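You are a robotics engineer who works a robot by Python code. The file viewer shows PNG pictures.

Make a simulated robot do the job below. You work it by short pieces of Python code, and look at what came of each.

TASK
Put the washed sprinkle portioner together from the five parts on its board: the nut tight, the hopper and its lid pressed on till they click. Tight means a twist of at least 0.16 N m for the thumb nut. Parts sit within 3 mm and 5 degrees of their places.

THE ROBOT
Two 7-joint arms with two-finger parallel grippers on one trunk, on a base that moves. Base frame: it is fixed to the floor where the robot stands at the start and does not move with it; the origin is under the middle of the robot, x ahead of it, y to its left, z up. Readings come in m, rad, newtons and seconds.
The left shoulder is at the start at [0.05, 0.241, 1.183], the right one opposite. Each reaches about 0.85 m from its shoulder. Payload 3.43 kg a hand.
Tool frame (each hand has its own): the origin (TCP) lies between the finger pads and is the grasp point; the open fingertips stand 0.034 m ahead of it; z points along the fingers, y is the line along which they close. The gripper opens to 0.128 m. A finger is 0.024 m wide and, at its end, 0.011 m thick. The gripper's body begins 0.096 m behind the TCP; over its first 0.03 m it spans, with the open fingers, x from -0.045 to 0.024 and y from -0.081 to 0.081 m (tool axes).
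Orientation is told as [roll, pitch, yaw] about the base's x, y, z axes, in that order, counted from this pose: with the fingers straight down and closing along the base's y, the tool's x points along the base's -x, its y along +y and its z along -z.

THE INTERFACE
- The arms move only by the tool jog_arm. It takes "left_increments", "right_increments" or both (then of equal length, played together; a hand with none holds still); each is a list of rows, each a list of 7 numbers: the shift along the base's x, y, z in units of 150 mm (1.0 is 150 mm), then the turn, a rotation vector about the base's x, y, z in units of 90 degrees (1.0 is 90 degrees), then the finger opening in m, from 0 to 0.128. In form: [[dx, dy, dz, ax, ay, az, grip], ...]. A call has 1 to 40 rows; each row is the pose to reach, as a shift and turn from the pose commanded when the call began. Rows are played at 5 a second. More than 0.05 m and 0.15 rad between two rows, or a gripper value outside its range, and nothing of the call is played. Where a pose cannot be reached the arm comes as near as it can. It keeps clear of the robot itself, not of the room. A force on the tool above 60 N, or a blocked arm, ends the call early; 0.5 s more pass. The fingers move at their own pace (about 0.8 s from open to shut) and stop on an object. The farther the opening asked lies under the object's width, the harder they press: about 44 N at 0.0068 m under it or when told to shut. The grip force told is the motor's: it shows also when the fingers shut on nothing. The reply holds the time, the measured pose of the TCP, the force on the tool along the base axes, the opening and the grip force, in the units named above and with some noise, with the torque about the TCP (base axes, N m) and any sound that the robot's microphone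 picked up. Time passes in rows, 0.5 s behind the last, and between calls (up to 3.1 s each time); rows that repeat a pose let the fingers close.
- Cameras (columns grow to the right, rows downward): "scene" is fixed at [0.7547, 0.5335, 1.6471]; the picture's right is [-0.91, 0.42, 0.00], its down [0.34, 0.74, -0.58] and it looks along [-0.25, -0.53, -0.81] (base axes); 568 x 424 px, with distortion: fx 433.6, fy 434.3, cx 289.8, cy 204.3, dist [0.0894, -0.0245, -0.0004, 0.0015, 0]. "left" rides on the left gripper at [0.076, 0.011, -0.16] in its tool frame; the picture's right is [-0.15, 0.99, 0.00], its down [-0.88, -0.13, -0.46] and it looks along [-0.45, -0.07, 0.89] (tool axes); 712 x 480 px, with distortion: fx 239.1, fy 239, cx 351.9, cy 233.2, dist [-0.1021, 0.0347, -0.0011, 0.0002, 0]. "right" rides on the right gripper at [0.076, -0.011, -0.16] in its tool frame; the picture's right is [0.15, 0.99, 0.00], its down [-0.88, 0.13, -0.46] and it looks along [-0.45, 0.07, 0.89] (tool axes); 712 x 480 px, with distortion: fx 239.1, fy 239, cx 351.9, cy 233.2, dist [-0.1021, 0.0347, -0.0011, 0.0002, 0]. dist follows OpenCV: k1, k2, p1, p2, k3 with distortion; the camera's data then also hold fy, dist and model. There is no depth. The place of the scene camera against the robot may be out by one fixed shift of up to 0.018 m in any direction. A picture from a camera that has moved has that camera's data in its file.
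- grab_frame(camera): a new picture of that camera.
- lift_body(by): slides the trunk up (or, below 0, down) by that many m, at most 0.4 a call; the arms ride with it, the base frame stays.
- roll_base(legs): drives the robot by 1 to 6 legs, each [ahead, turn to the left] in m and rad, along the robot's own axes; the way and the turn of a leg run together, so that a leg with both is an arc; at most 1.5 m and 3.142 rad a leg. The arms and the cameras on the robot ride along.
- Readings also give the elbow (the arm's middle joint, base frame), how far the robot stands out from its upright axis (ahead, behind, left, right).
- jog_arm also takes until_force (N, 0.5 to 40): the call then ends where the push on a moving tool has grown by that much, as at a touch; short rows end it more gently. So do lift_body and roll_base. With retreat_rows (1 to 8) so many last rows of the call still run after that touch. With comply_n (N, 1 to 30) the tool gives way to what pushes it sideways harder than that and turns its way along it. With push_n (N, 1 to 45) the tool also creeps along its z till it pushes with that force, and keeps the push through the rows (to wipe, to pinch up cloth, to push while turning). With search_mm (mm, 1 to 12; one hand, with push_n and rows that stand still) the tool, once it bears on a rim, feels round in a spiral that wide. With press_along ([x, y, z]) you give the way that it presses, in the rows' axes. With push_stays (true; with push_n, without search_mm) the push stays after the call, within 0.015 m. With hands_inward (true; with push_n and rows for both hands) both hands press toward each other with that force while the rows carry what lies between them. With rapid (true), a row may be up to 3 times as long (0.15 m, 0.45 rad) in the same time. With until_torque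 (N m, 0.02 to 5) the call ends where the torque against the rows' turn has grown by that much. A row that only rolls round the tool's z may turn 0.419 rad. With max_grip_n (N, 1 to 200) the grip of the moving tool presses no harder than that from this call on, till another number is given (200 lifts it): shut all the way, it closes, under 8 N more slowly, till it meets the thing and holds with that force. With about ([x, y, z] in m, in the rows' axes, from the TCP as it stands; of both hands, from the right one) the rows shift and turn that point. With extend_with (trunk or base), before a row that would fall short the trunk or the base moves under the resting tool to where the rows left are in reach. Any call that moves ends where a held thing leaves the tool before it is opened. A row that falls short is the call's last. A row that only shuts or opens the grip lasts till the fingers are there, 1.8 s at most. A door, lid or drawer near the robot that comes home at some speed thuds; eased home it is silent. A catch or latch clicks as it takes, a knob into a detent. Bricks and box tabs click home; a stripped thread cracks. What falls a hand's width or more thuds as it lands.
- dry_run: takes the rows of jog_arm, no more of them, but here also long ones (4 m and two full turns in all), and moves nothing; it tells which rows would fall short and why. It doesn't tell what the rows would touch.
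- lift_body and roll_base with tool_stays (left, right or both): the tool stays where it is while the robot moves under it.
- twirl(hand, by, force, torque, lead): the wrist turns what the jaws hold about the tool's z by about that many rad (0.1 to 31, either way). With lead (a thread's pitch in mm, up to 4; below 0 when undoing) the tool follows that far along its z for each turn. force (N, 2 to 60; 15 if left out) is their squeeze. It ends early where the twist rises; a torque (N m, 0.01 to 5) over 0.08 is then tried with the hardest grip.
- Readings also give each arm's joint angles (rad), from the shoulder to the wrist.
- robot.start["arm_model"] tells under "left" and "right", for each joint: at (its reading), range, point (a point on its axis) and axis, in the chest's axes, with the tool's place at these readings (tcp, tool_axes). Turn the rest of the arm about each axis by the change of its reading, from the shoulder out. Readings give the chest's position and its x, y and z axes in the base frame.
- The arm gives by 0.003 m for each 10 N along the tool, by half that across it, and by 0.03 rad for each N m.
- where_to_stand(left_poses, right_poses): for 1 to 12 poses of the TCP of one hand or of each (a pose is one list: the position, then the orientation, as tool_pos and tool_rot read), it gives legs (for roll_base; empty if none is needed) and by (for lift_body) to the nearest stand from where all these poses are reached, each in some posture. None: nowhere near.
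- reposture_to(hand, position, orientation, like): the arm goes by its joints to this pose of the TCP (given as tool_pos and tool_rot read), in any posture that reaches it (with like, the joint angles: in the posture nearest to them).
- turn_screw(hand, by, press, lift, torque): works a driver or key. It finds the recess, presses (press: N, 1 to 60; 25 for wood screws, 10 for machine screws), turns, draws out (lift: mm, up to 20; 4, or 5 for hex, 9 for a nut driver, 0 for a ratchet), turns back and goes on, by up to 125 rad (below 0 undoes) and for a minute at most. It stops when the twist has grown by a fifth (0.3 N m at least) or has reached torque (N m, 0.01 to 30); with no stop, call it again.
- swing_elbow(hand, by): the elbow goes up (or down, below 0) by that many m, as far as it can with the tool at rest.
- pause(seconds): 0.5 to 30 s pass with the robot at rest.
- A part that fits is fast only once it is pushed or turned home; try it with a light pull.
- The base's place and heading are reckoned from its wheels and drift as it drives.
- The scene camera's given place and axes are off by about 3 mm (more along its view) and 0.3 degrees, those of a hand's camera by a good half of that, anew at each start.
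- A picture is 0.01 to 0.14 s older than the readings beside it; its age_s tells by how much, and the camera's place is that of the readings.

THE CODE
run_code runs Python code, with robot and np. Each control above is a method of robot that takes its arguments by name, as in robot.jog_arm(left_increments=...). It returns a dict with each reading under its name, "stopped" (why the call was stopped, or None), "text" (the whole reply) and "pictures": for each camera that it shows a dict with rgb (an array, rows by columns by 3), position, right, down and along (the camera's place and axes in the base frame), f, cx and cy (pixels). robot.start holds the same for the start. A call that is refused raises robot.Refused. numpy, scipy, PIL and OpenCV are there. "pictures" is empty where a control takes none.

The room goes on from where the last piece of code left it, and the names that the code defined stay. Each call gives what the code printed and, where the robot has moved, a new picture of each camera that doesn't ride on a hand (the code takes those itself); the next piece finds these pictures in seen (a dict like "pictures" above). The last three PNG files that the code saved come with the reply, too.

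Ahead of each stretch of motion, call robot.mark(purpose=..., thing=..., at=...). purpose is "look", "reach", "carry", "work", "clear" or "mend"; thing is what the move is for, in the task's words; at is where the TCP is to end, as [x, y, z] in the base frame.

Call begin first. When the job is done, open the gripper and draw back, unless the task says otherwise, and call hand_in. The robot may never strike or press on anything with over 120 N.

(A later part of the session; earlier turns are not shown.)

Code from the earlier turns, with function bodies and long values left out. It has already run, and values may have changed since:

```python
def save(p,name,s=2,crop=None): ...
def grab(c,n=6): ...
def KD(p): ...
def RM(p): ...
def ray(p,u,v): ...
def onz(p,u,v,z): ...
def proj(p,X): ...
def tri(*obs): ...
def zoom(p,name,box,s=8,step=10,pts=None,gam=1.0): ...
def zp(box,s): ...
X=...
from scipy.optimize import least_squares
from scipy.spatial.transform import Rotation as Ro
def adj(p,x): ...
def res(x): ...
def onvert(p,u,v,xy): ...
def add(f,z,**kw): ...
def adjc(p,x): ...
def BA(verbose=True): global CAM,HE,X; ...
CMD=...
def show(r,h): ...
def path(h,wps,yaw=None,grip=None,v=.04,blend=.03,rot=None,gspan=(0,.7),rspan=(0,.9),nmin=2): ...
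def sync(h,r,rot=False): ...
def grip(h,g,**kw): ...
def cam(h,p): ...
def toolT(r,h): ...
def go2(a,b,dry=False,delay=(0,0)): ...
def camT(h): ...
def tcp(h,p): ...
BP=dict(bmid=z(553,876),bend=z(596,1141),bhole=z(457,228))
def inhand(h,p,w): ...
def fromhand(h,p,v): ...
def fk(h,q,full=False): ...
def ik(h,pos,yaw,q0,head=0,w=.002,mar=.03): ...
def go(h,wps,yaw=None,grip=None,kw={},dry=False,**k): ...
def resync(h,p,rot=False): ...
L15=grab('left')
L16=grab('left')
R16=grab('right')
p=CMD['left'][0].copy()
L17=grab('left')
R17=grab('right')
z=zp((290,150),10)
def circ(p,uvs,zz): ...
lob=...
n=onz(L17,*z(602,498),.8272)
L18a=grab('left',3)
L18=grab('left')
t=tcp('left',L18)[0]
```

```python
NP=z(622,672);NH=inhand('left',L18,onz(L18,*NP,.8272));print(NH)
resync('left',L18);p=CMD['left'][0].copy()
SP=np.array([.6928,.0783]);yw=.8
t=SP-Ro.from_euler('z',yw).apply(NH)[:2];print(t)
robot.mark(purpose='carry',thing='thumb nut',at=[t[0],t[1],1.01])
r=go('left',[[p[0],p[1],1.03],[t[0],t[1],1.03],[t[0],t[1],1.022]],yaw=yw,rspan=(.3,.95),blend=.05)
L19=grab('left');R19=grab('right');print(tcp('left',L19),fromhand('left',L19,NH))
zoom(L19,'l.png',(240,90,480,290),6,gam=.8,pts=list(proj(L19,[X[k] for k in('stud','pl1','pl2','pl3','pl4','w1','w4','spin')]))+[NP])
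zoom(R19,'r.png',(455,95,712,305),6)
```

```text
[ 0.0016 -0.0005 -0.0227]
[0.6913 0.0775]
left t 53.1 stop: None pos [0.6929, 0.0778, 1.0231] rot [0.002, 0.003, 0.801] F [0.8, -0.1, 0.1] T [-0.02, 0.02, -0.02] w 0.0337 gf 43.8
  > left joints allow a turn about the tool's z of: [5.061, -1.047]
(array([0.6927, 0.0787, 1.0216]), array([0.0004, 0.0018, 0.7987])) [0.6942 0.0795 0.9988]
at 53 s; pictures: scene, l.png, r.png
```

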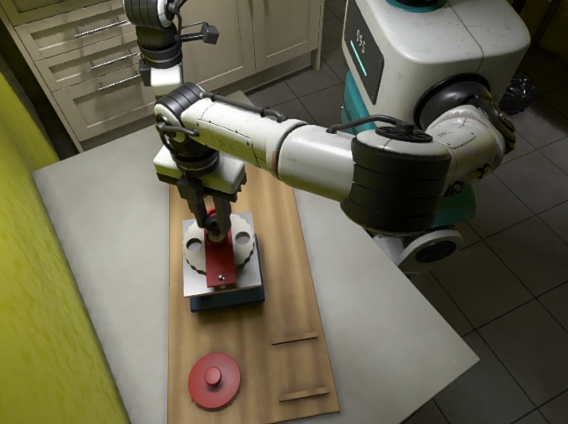

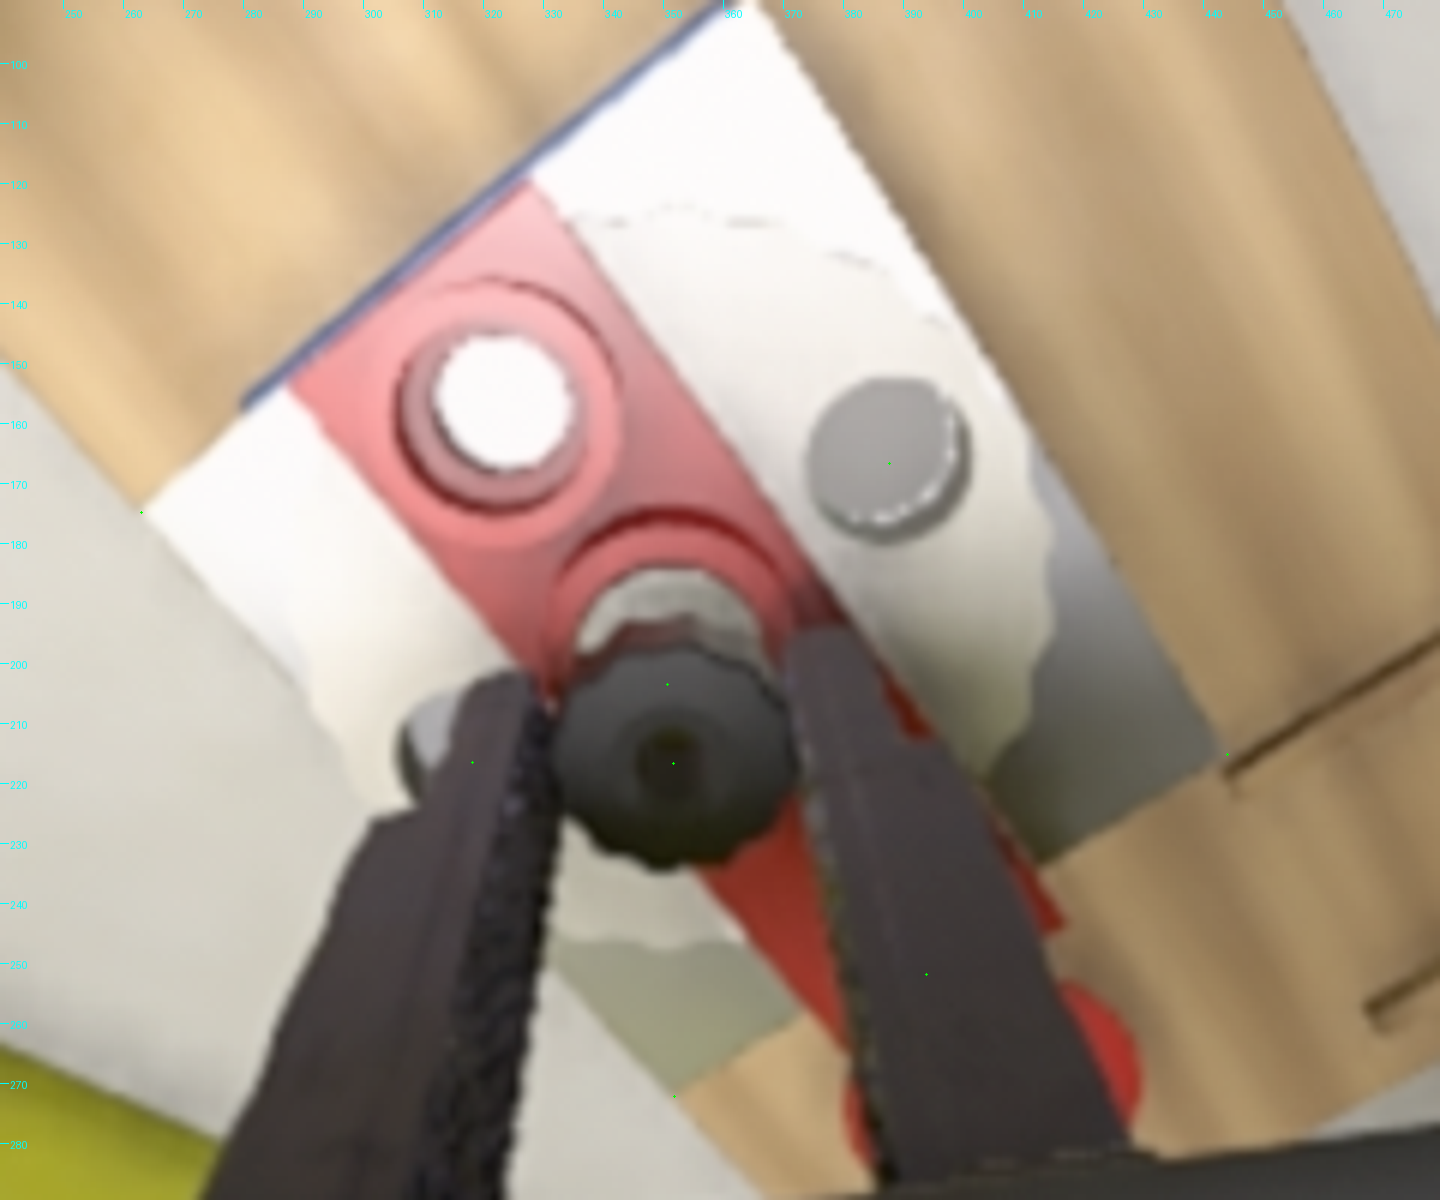

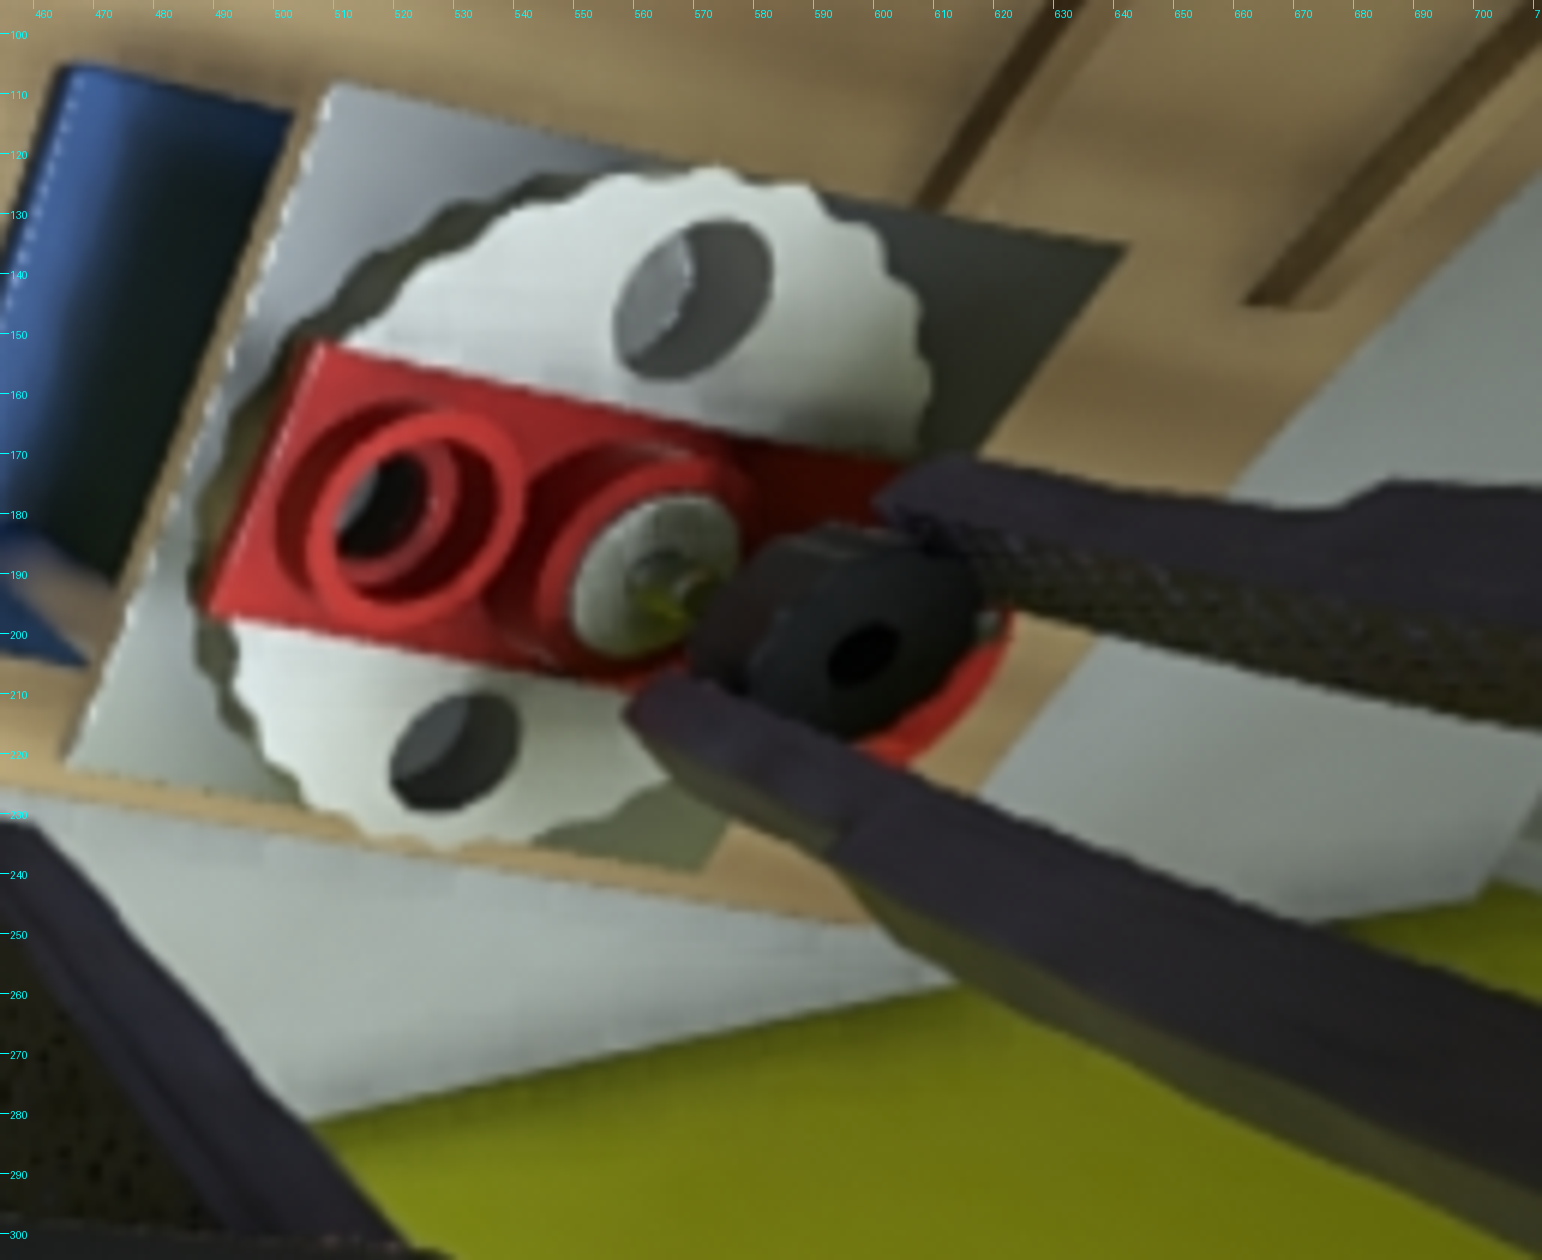

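```python
z=zp((240,90),6);zr_=zp((455,95),6)
arc=[z(*a) for a in[(576,640),(590,608),(622,578),(668,567),(715,578),(748,608),(763,645)]]
print('hub L',circ(L19,arc,.961))
NP=z(671,762);print('nut L',onz(L19,*NP,.9988),'tri',tri((L19,*NP),(R19,*zr_(864,654))))
c=circ(L19,arc,.961)[0];hub=tri((L19,*proj(L19,[*c,.961])[0]),(R19,*zr_(657,577)));print('hub tri',hub)
print('sock',tri((L19,*z(494,418)),(R19,*zr_(418,520))),'w1',tri((L19,*z(888,461)),(R19,*zr_(693,300))))
print('R only',onz(R19,*zr_(657,577),.961),onz(R19,*zr_(864,654),.9988))
S19=grab('scene');zoom(S19,'s.png',(180,190,260,290),10,gam=.6,pts=proj(CAM['S'],[[*X['spin'][:2],zz] for zz in(.961,.981,.999)]))
```

```text
hub L (array([0.693 , 0.0777]), np.float64(0.015257453555768003))
nut L [0.6943 0.0791 0.9988] tri (array([0.6947, 0.0792, 0.9986]), [0.0003, 0.0003])
hub tri (array([0.694 , 0.0781, 0.9586]), [0.0004, 0.0004])
sock (array([0.6806, 0.0335, 0.9533]), [0.0005, 0.0005]) w1 (array([0.6494, 0.0909, 0.9353]), [0.0003, 0.0003])
R only [0.6934 0.0759 0.961 ] [0.6949 0.079  0.9988]
at 53 s; pictures: s.png
```

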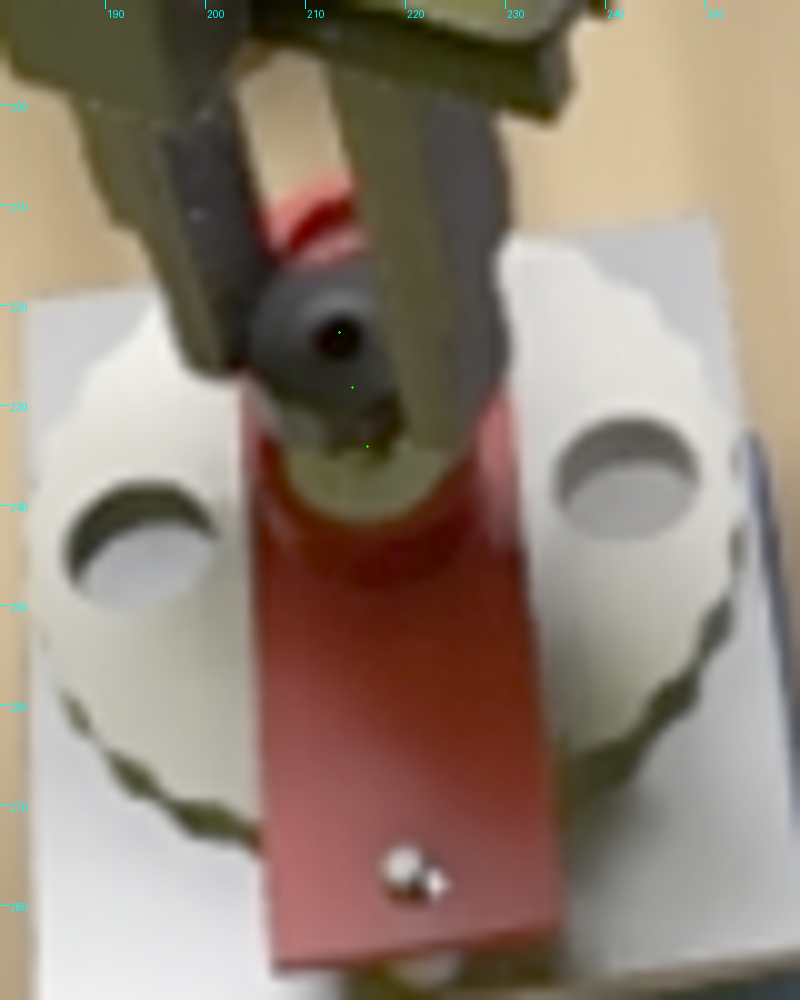

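```python
NH=inhand('left',L19,onz(L19,*NP,.9988));print(NH)
resync('left',L19);p=CMD['left'][0]+[-.0007,-.0008,0]
r=go('left',[[p[0],p[1],1.016],[p[0],p[1],1.0]],v=.008,blend=.002,kw=dict(until_force=4))
L20=grab('left');R20=grab('right');print(tcp('left',L20),fromhand('left',L20,NH))
zoom(L20,'l.png',(290,150,420,260),10,gam=.7,pts=[NP])
zoom(R20,'r.png',(520,150,650,250),10,gam=.7)
```

```text
[ 0.0014 -0.0008 -0.0228]
left t 54.8 stop: stopped in row 5 (left hand): the force on the tool changed by as much as was asked; the commanded pose now lies on the row's line, as far along as the tool got pos [0.6939, 0.0772, 1.0071] rot [-0.004, 0.001, 0.799] F [0.9, -0.2, 1.2] T [-0.01, -0.05, 0.0] w 0.0337 gf 44.0
  > left joints allow a turn about the tool's z of: [5.061, -1.047]
  > stopped in row 5 (left hand): the force on the tool changed by as much as was asked; the commanded pose now lies on the row's line, as far along as the tool got
(array([0.6922, 0.0769, 1.0061]), array([-0.0027, -0.0001,  0.7963])) [0.6938 0.0774 0.9834]
at 55 s; pictures: scene, l.png, r.png
```

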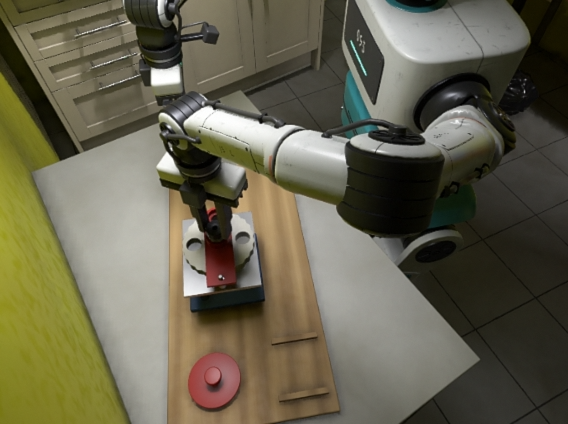

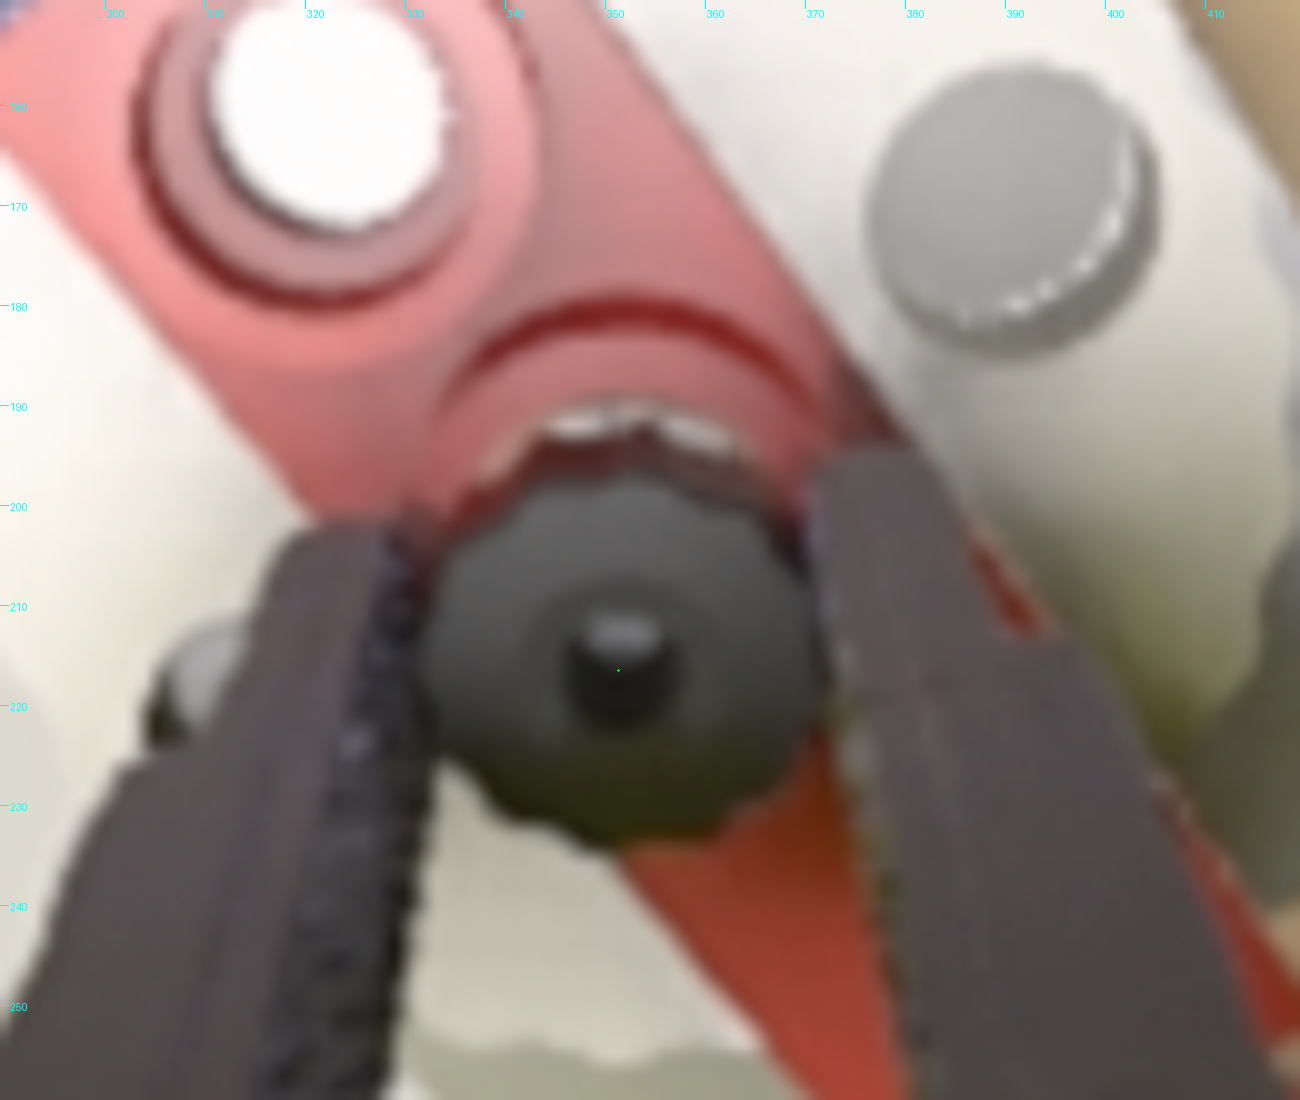

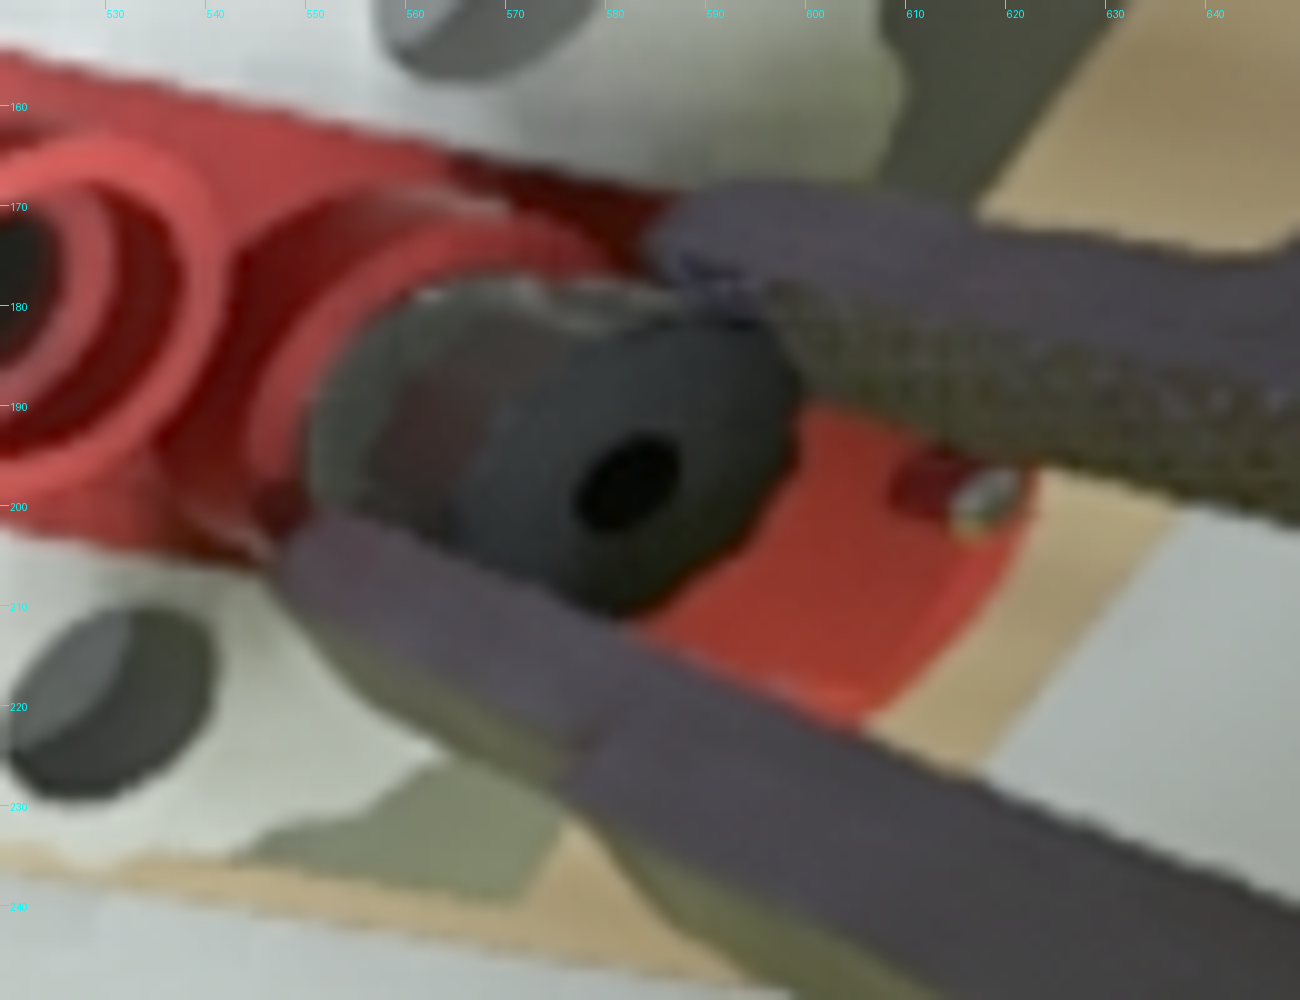

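```python
robot.mark(purpose='work',thing='thumb nut',at=[.693,.077,1.002])
ab=[float(a) for a in Ro.from_euler('z',.8).apply([.0011,0,0])]
def turnrows(a,n): return [[0,0,0,0,0,float(-a*(i+1)/n/(np.pi/2)),0.0] for i in range(n)]
print(robot.dry_run(left_increments=turnrows(4.7,16))['text'])
try: r=robot.jog_arm(left_increments=turnrows(4.7,16),about=ab,push_n=4,until_torque=.25)
except robot.Refused as e:
    print(e);r=robot.jog_arm(left_increments=turnrows(4.7,32),about=ab,push_n=4,until_torque=.25)
show(r,'left')
L21=grab('left');R21=grab('right');print(tcp('left',L21),fromhand('left',L21,NH));resync('left',L21,True)
zoom(L21,'l.png',(290,150,420,260),10,gam=.7,pts=[NP])
zoom(R21,'r.png',(520,150,650,250),10,gam=.7)
```

```text
every row is in reach
left t 58.4 stop: None pos [0.695, 0.0767, 1.006] rot [-0.002, -0.001, 2.381] F [0.7, -3.0, 1.8] T [0.05, 0.04, 0.06] w 0.0337 gf 44.2
  > left joints allow a turn about the tool's z of: [0.349, -5.76]
(array([0.694 , 0.0773, 1.0055]), array([-0.0011, -0.001 ,  2.3787])) [0.6935 0.0789 0.9827]
at 58 s; pictures: scene, l.png, r.png
```

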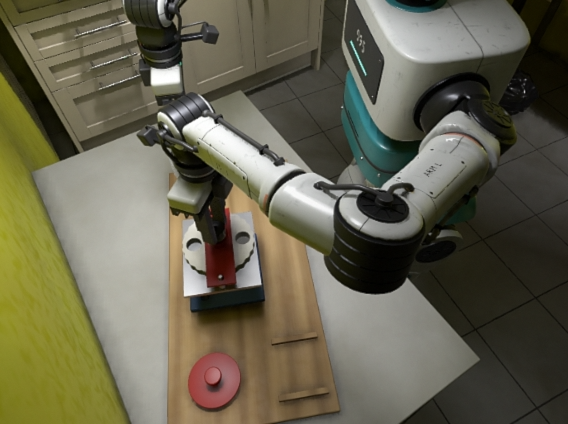

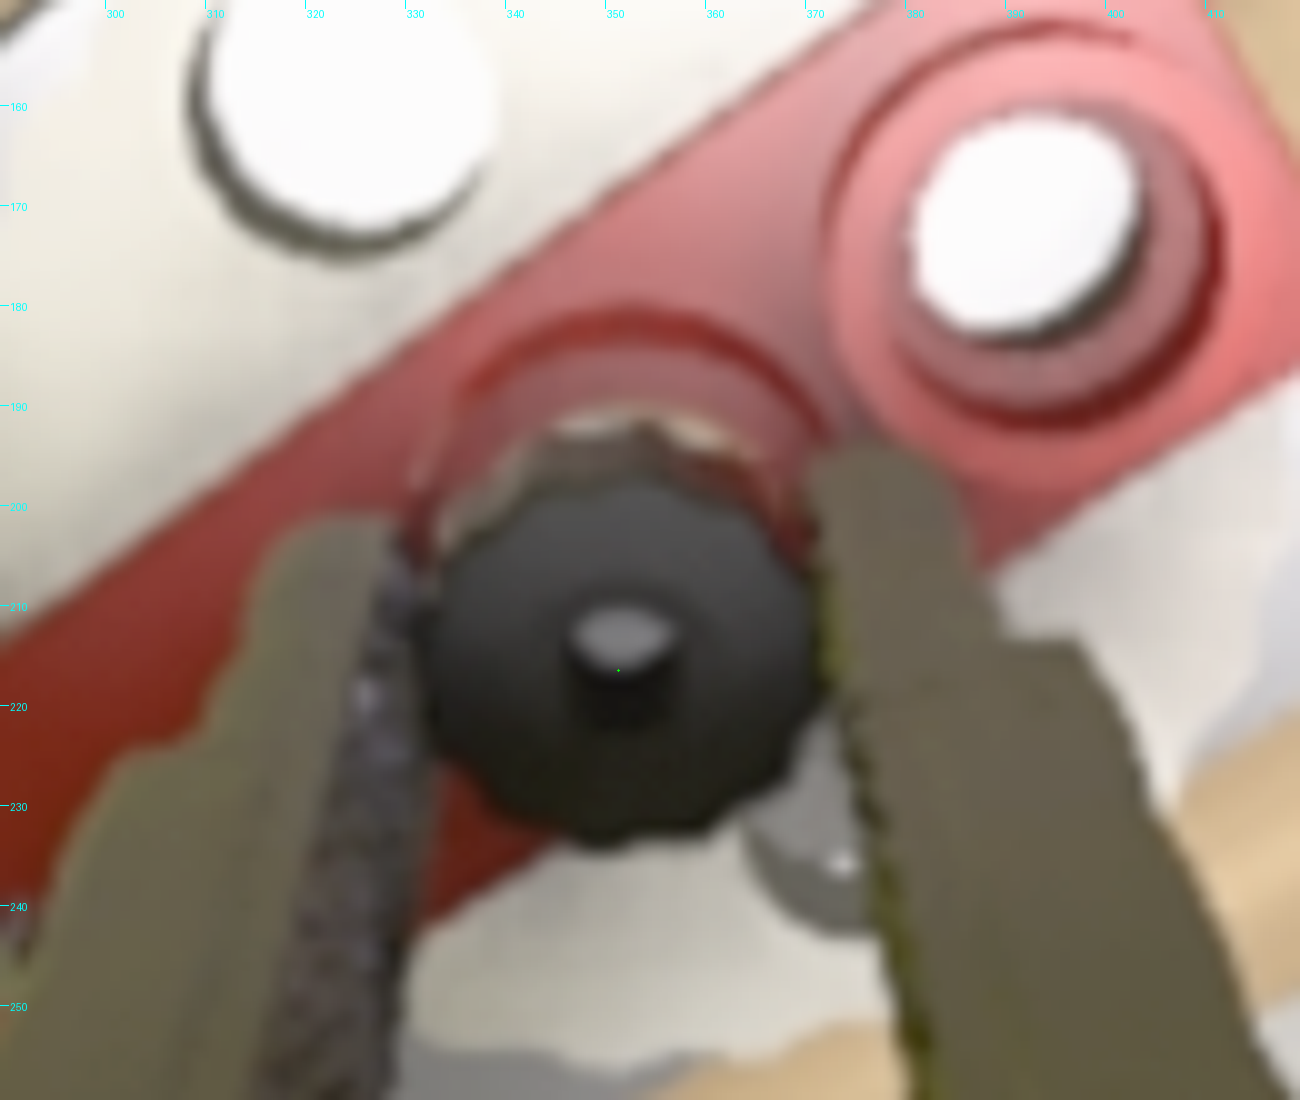

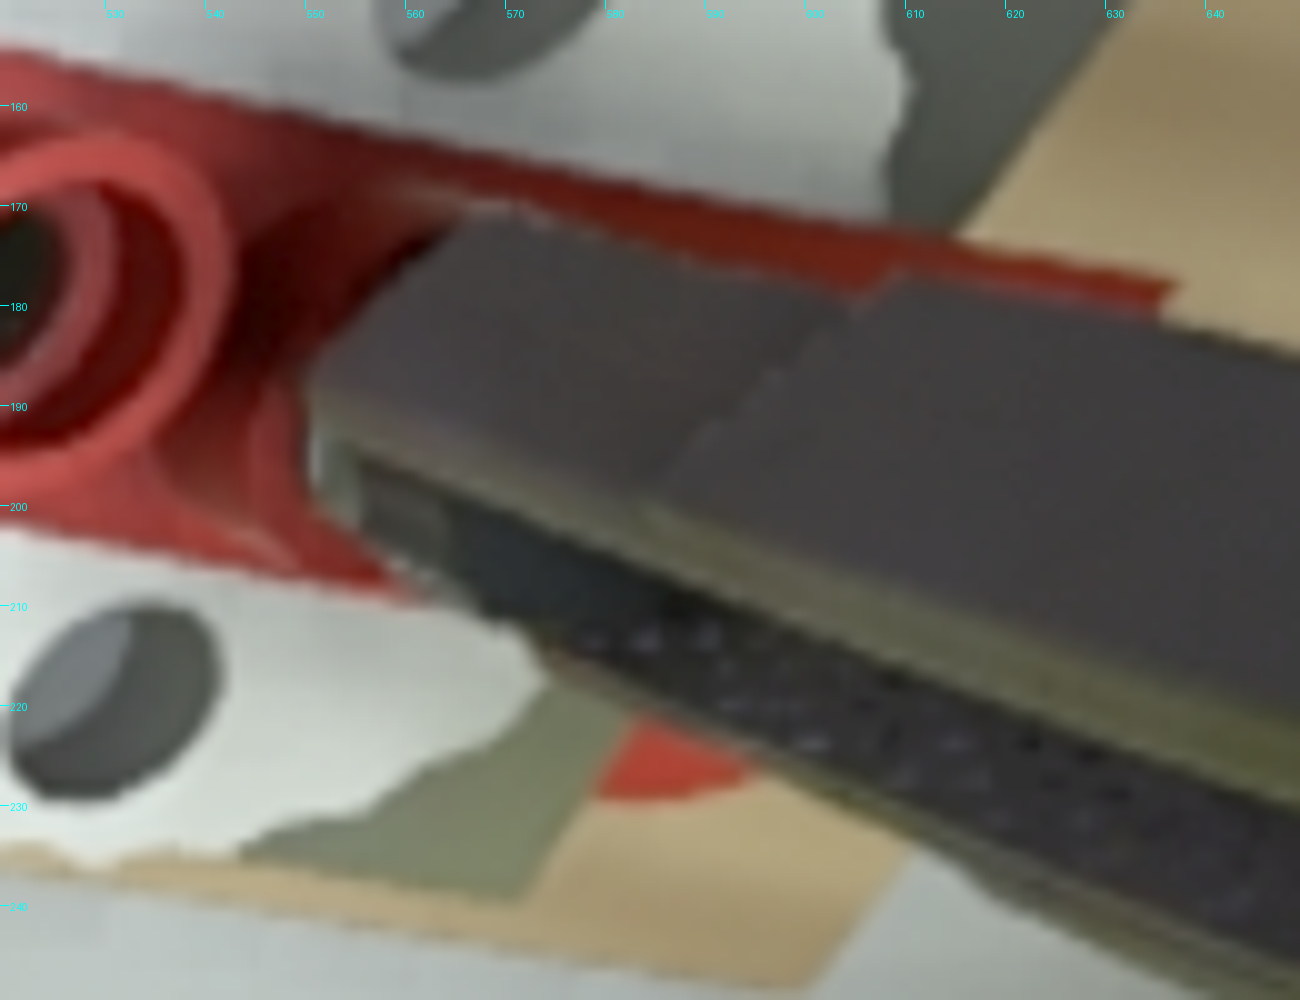

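```python
robot.mark(purpose='work',thing='thumb nut',at=[.693,.077,1.001])
r=robot.twirl(hand='left',by=25,force=15,torque=.25,lead=1.4);show(r,'left')
L22=grab('left');R22=grab('right');print(tcp('left',L22));resync('left',L22,True);CMD['left'][2]=r['left_grip_width']
zoom(L22,'l.png',(290,150,420,260),10,gam=.7,pts=[NP])
zoom(R22,'r.png',(520,150,650,250),10,gam=.7)
```

```text
left t 123.8 stop: the twist at the wrist rose to the torque asked for pos [0.6946, 0.0774, 1.0003] rot [-0.005, 0.0, -1.144] F [-0.3, 0.1, -0.6] T [-0.02, 0.01, 0.0] w 0.0527 gf 0.0
  > fingers rolled: 20.246
  > strokes: 10
  > stopped: the twist at the wrist rose to the torque asked for
(array([0.6927, 0.0786, 0.9999]), array([-0.006 ,  0.0007, -1.1449]))
at 124 s; pictures: scene, l.png, r.png
```

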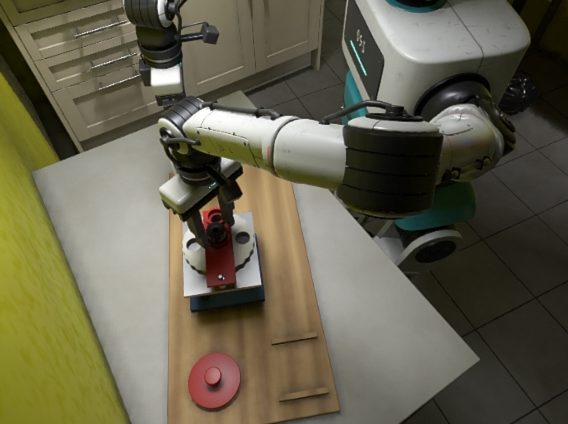

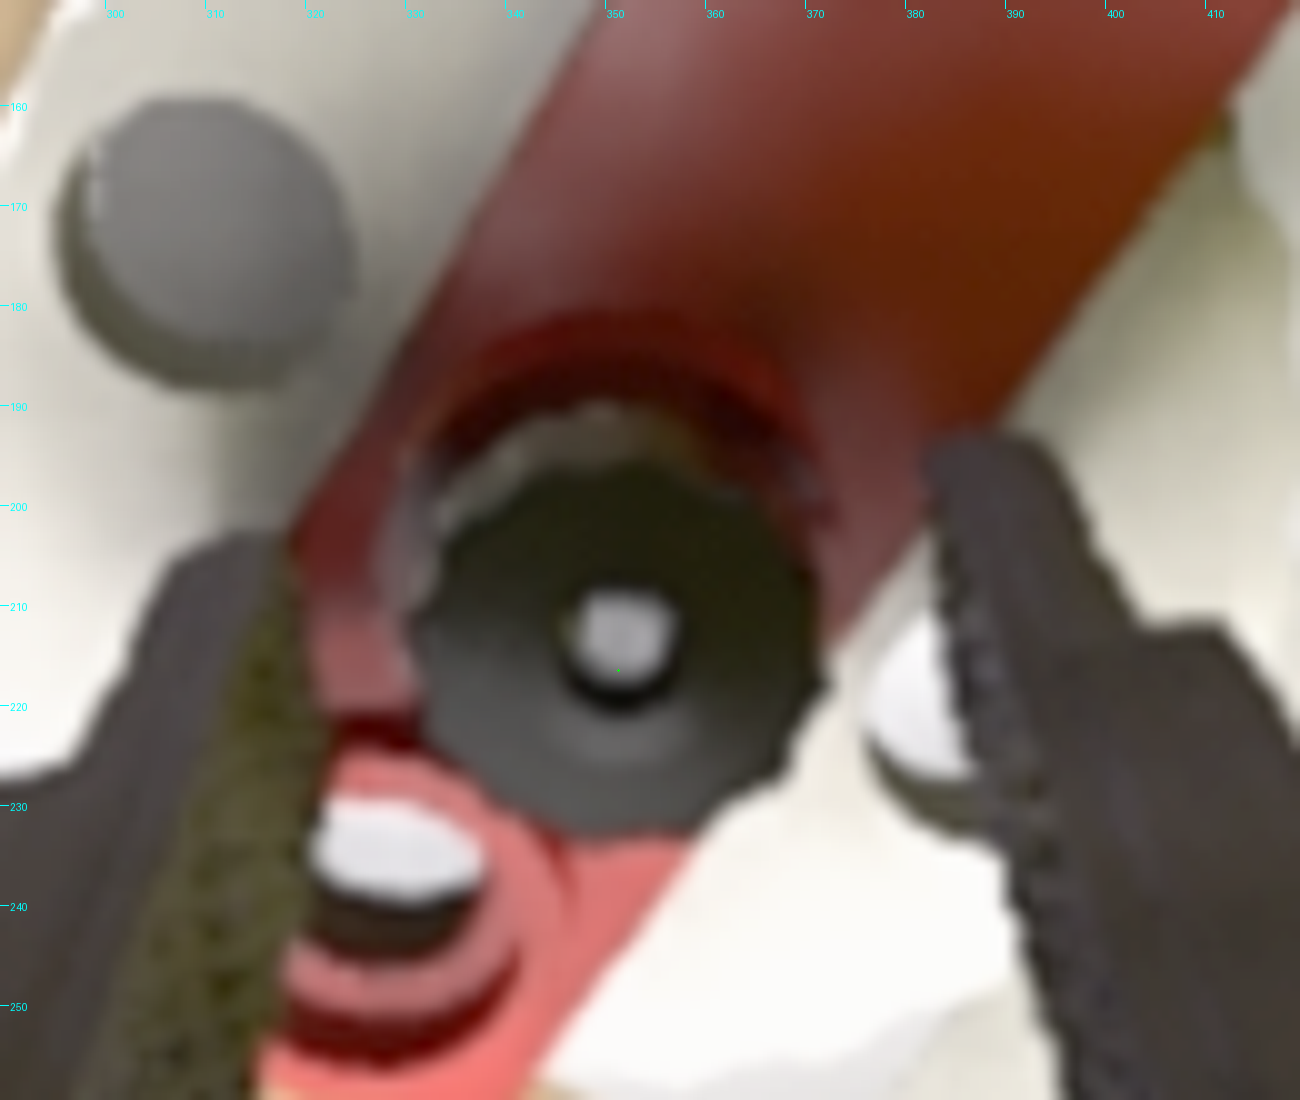

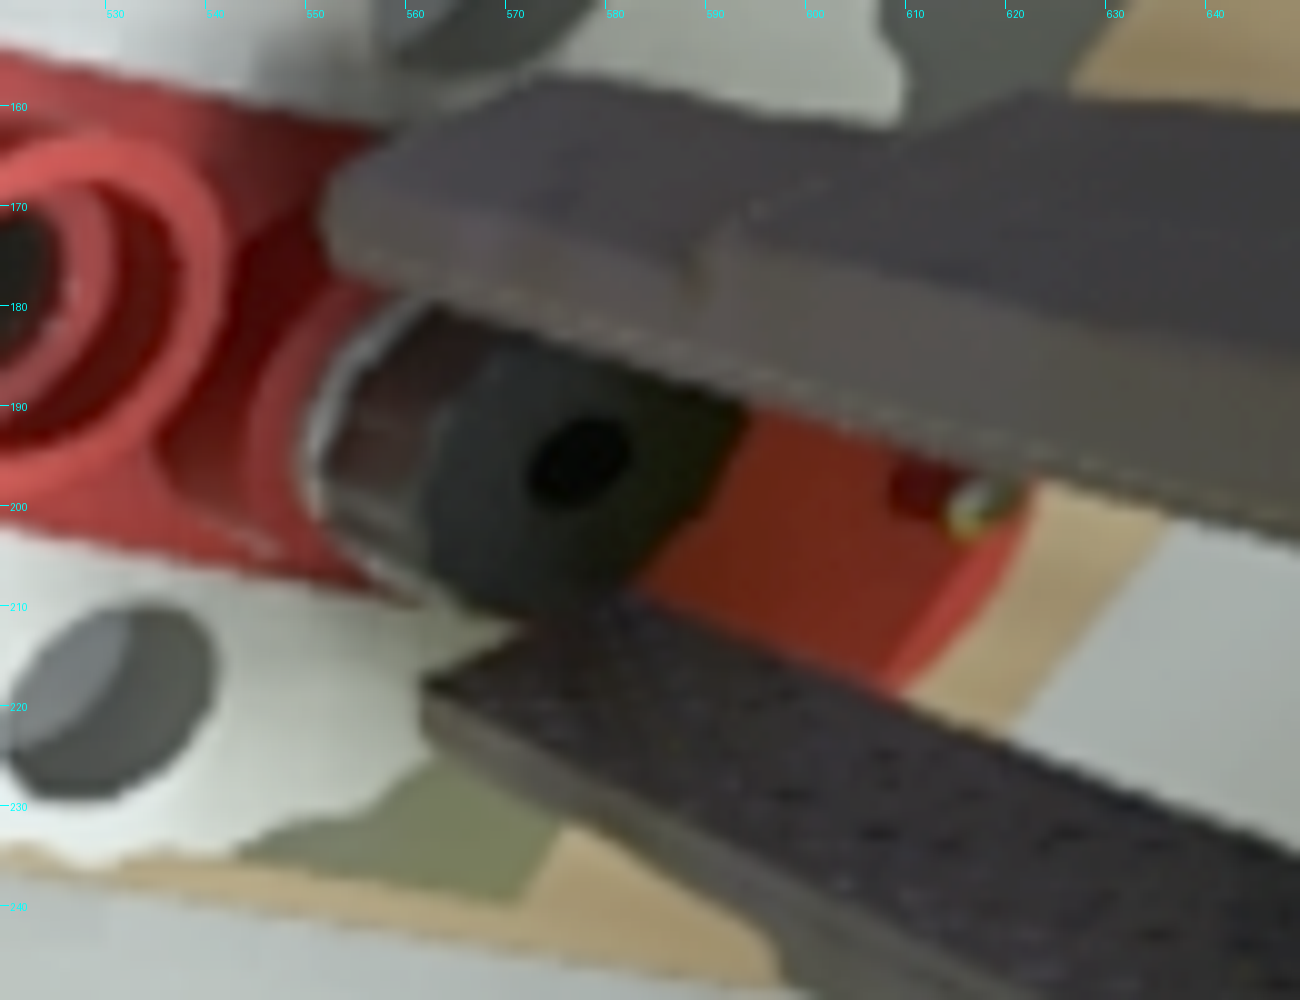

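```python
p=CMD['left'][0].copy()
robot.mark(purpose='clear',thing='thumb nut',at=[.784,.276,1.02])
r=go('left',[[p[0],p[1],1.05],[.784,.276,1.02]],yaw=-.35,grip=.055,rspan=(.2,1),blend=.025)
L23=grab('left');R23=grab('right',10);S23=grab('scene');print(tcp('right',R23))
zoom(R23,'r.png',(295,130,415,240),10)
save(L23,'l.png',2)
```

```text
left t 126.3 stop: None pos [0.7853, 0.2747, 1.0212] rot [0.0, 0.002, -0.347] F [0.1, 0.8, -0.7] T [-0.01, -0.01, 0.0] w 0.0559 gf 0.0
  > left joints allow a turn about the tool's z of: [3.316, -2.967]
(array([ 0.6753, -0.1539,  1.0402]), array([-0.0068,  0.0031, -0.2536]))
at 126 s; pictures: scene, r.png, l.png
```

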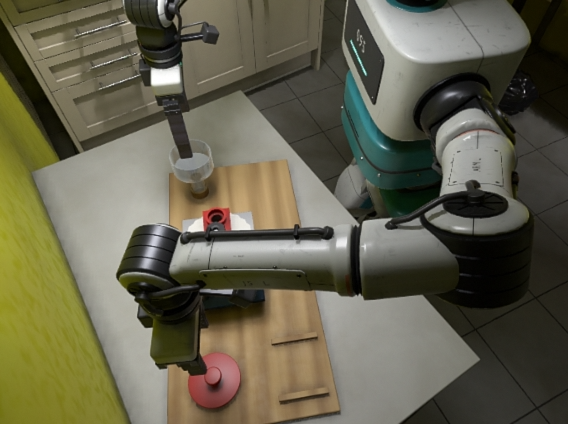

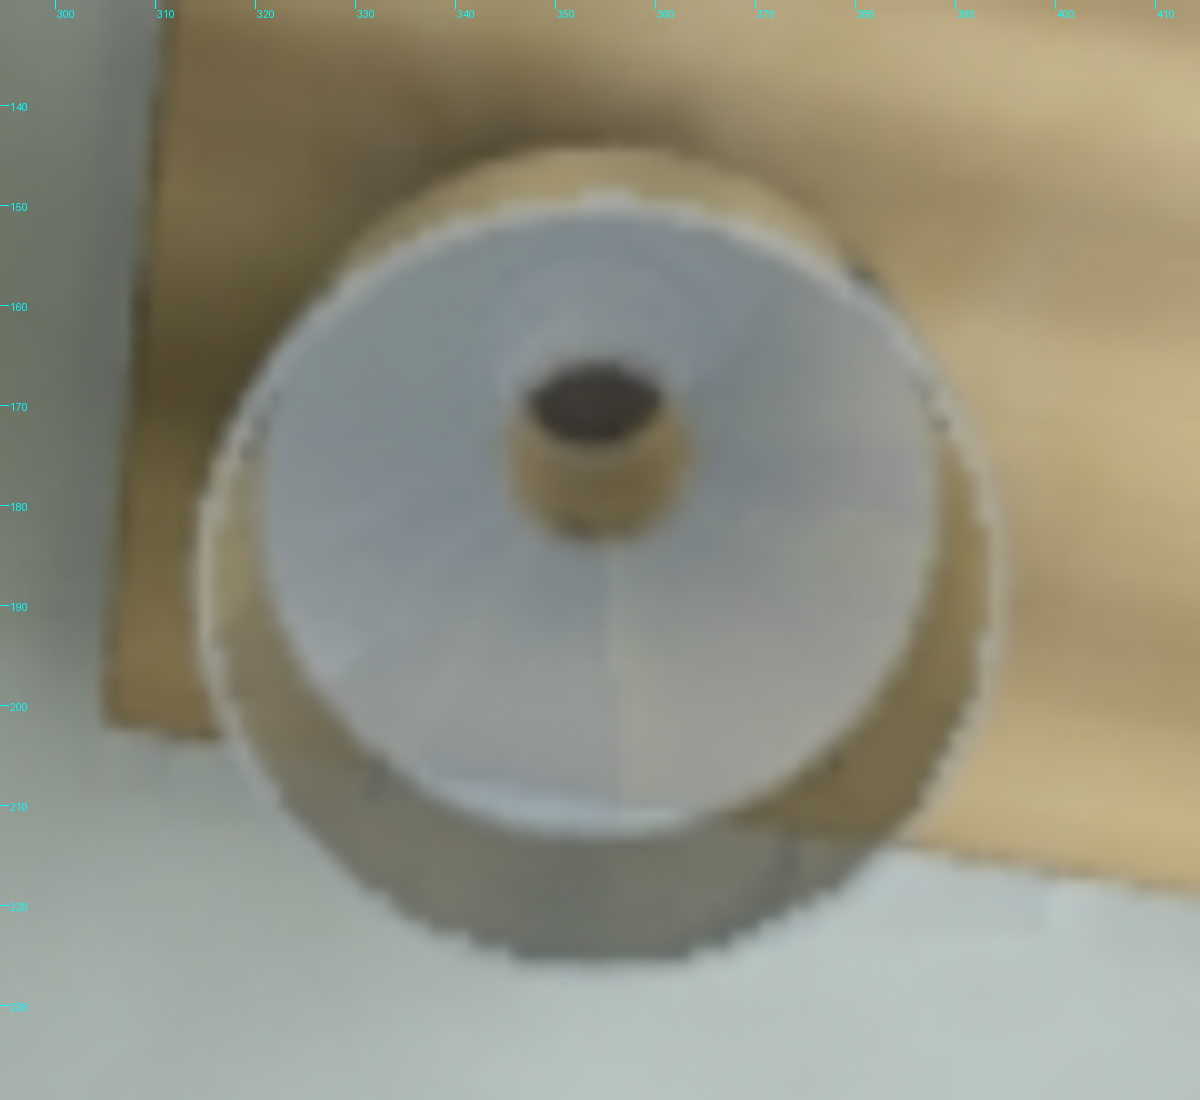

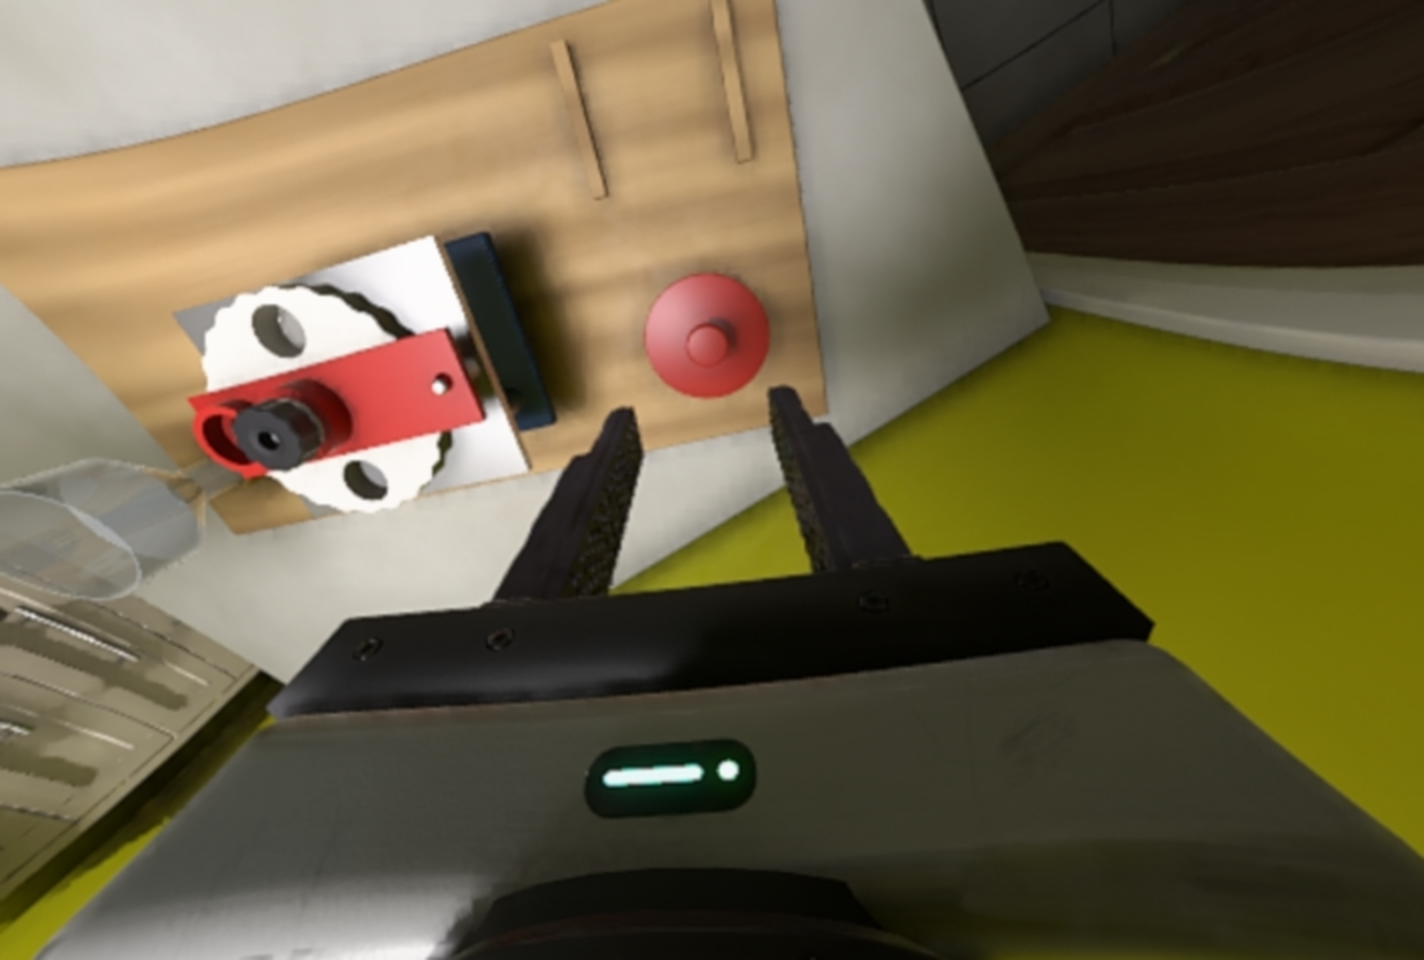

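```python
def fitcirc(views,x0):
    def f(x):
        return np.concatenate([[(np.linalg.norm(onz(p,*uv,x[2])[:2]-x[:2])-x[3])/np.linalg.norm(p['position']-x[:3])*p['f'] for uv in uvs] for p,uvs in views])
    s=least_squares(f,x0,x_scale=.001,loss='soft_l1');return s.x,np.std(s.fun)
def Z(box,s,l): z=zp(box,s);return [z(*a) for a in l]
rimR=Z((295,130),10,[(607,188),(430,232),(290,340),(215,470),(195,580),(215,720),(300,835),(450,940),(600,968),(750,930),(890,848),(975,725),(1008,580),(975,440),(880,295),(760,220)])
V=[(cam('right',R23),rimR),(CAM['S'],Z((160,130),7,[(68,190),(100,120),(160,80),(225,68),(300,90),(348,160),(320,225),(260,268),(180,283),(110,262)])),
(CAM['L1'],Z((100,95),7,[(42,940),(75,885),(150,860),(240,882),(330,955),(378,1060),(350,1125),(275,1150),(170,1118),(80,1035)])),
(CAM['R1'],Z((270,110),6,[(83,865),(120,780),(220,745),(320,790),(352,870),(315,960),(230,992),(130,960)]))]
HR,e=fitcirc(V,np.array([.675,-.153,.94,.044]));print(HR,e,circ(R23,rimR,HR[2]))
z=zp((295,130),10)
low=Z((295,130),10,[(600,145),(450,180),(350,255),(260,470),(300,680),(450,810),(600,840),(760,795),(900,650),(942,480),(830,240),(720,168)])
for zz in(.89,.895,.9):print(zz,circ(R23,low,zz))
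print('throat',onvert(R23,*z(600,453),HR[:2]),onz(R23,*z(600,453),.865))
resync('right',R23,True)
for zz in(1.055,1.08,1.1): go('right',[[.675,-.153,zz],[.681,.034,zz]],yaw=-.25,dry=True)
go('right',[[.675,-.153,1.08],[.686,.042,1.08]],yaw=-.25,dry=True)
zoom(L23,'l.png',(0,150,200,310),7)
```

```text
[ 0.6767 -0.1521  0.9428  0.0444] 0.6327294324632914 (array([ 0.6765, -0.1516]), np.float64(0.04461623822584627))
0.89 (array([ 0.6798, -0.1523]), np.float64(0.04585950750799615))
0.895 (array([ 0.6785, -0.1522]), np.float64(0.045121029126222297))
0.9 (array([ 0.6772, -0.1521]), np.float64(0.044382550744447066))
throat [ 0.6768 -0.1514  0.8689] [ 0.6777 -0.1515  0.865 ]
every row is in reach
right hand would fall short: row 9 (row 9: the arm would meet the robot's body; short by 0.007 m and 0.0 rad; no clear posture reaches the last pose from here; it does with the base 0.1 m ahead and 0.0 to the left; it does with the tool turned by [0.262, -0.07, 0.0] rad about the base axes; with extend_with the robot looks for a place from which the rows are in reach)
right hand would fall short: row 9 (row 9: the arm would meet the robot's body; short by 0.011 m and 0.0 rad; no clear posture reaches the last pose from here; it does with the base 0.1 m ahead and 0.0 to the left; it does with the tool turned by [0.262, -0.07, 0.0] rad about the base axes; with extend_with the robot looks for a place from which the rows are in reach)
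right hand would fall short: row 8, 9 (row 8: the arm would meet the robot's body; short by 0.01 m and 0.0 rad; no clear posture reaches the last pose from here; it does with the base 0.1 m ahead and 0.0 to the left; it does with the tool turned by [0.262, -0.07, 0.0] rad about the base axes; with extend_with the robot looks for a place from which the rows are in reach)
at 126 s; pictures: scene, l.png
```

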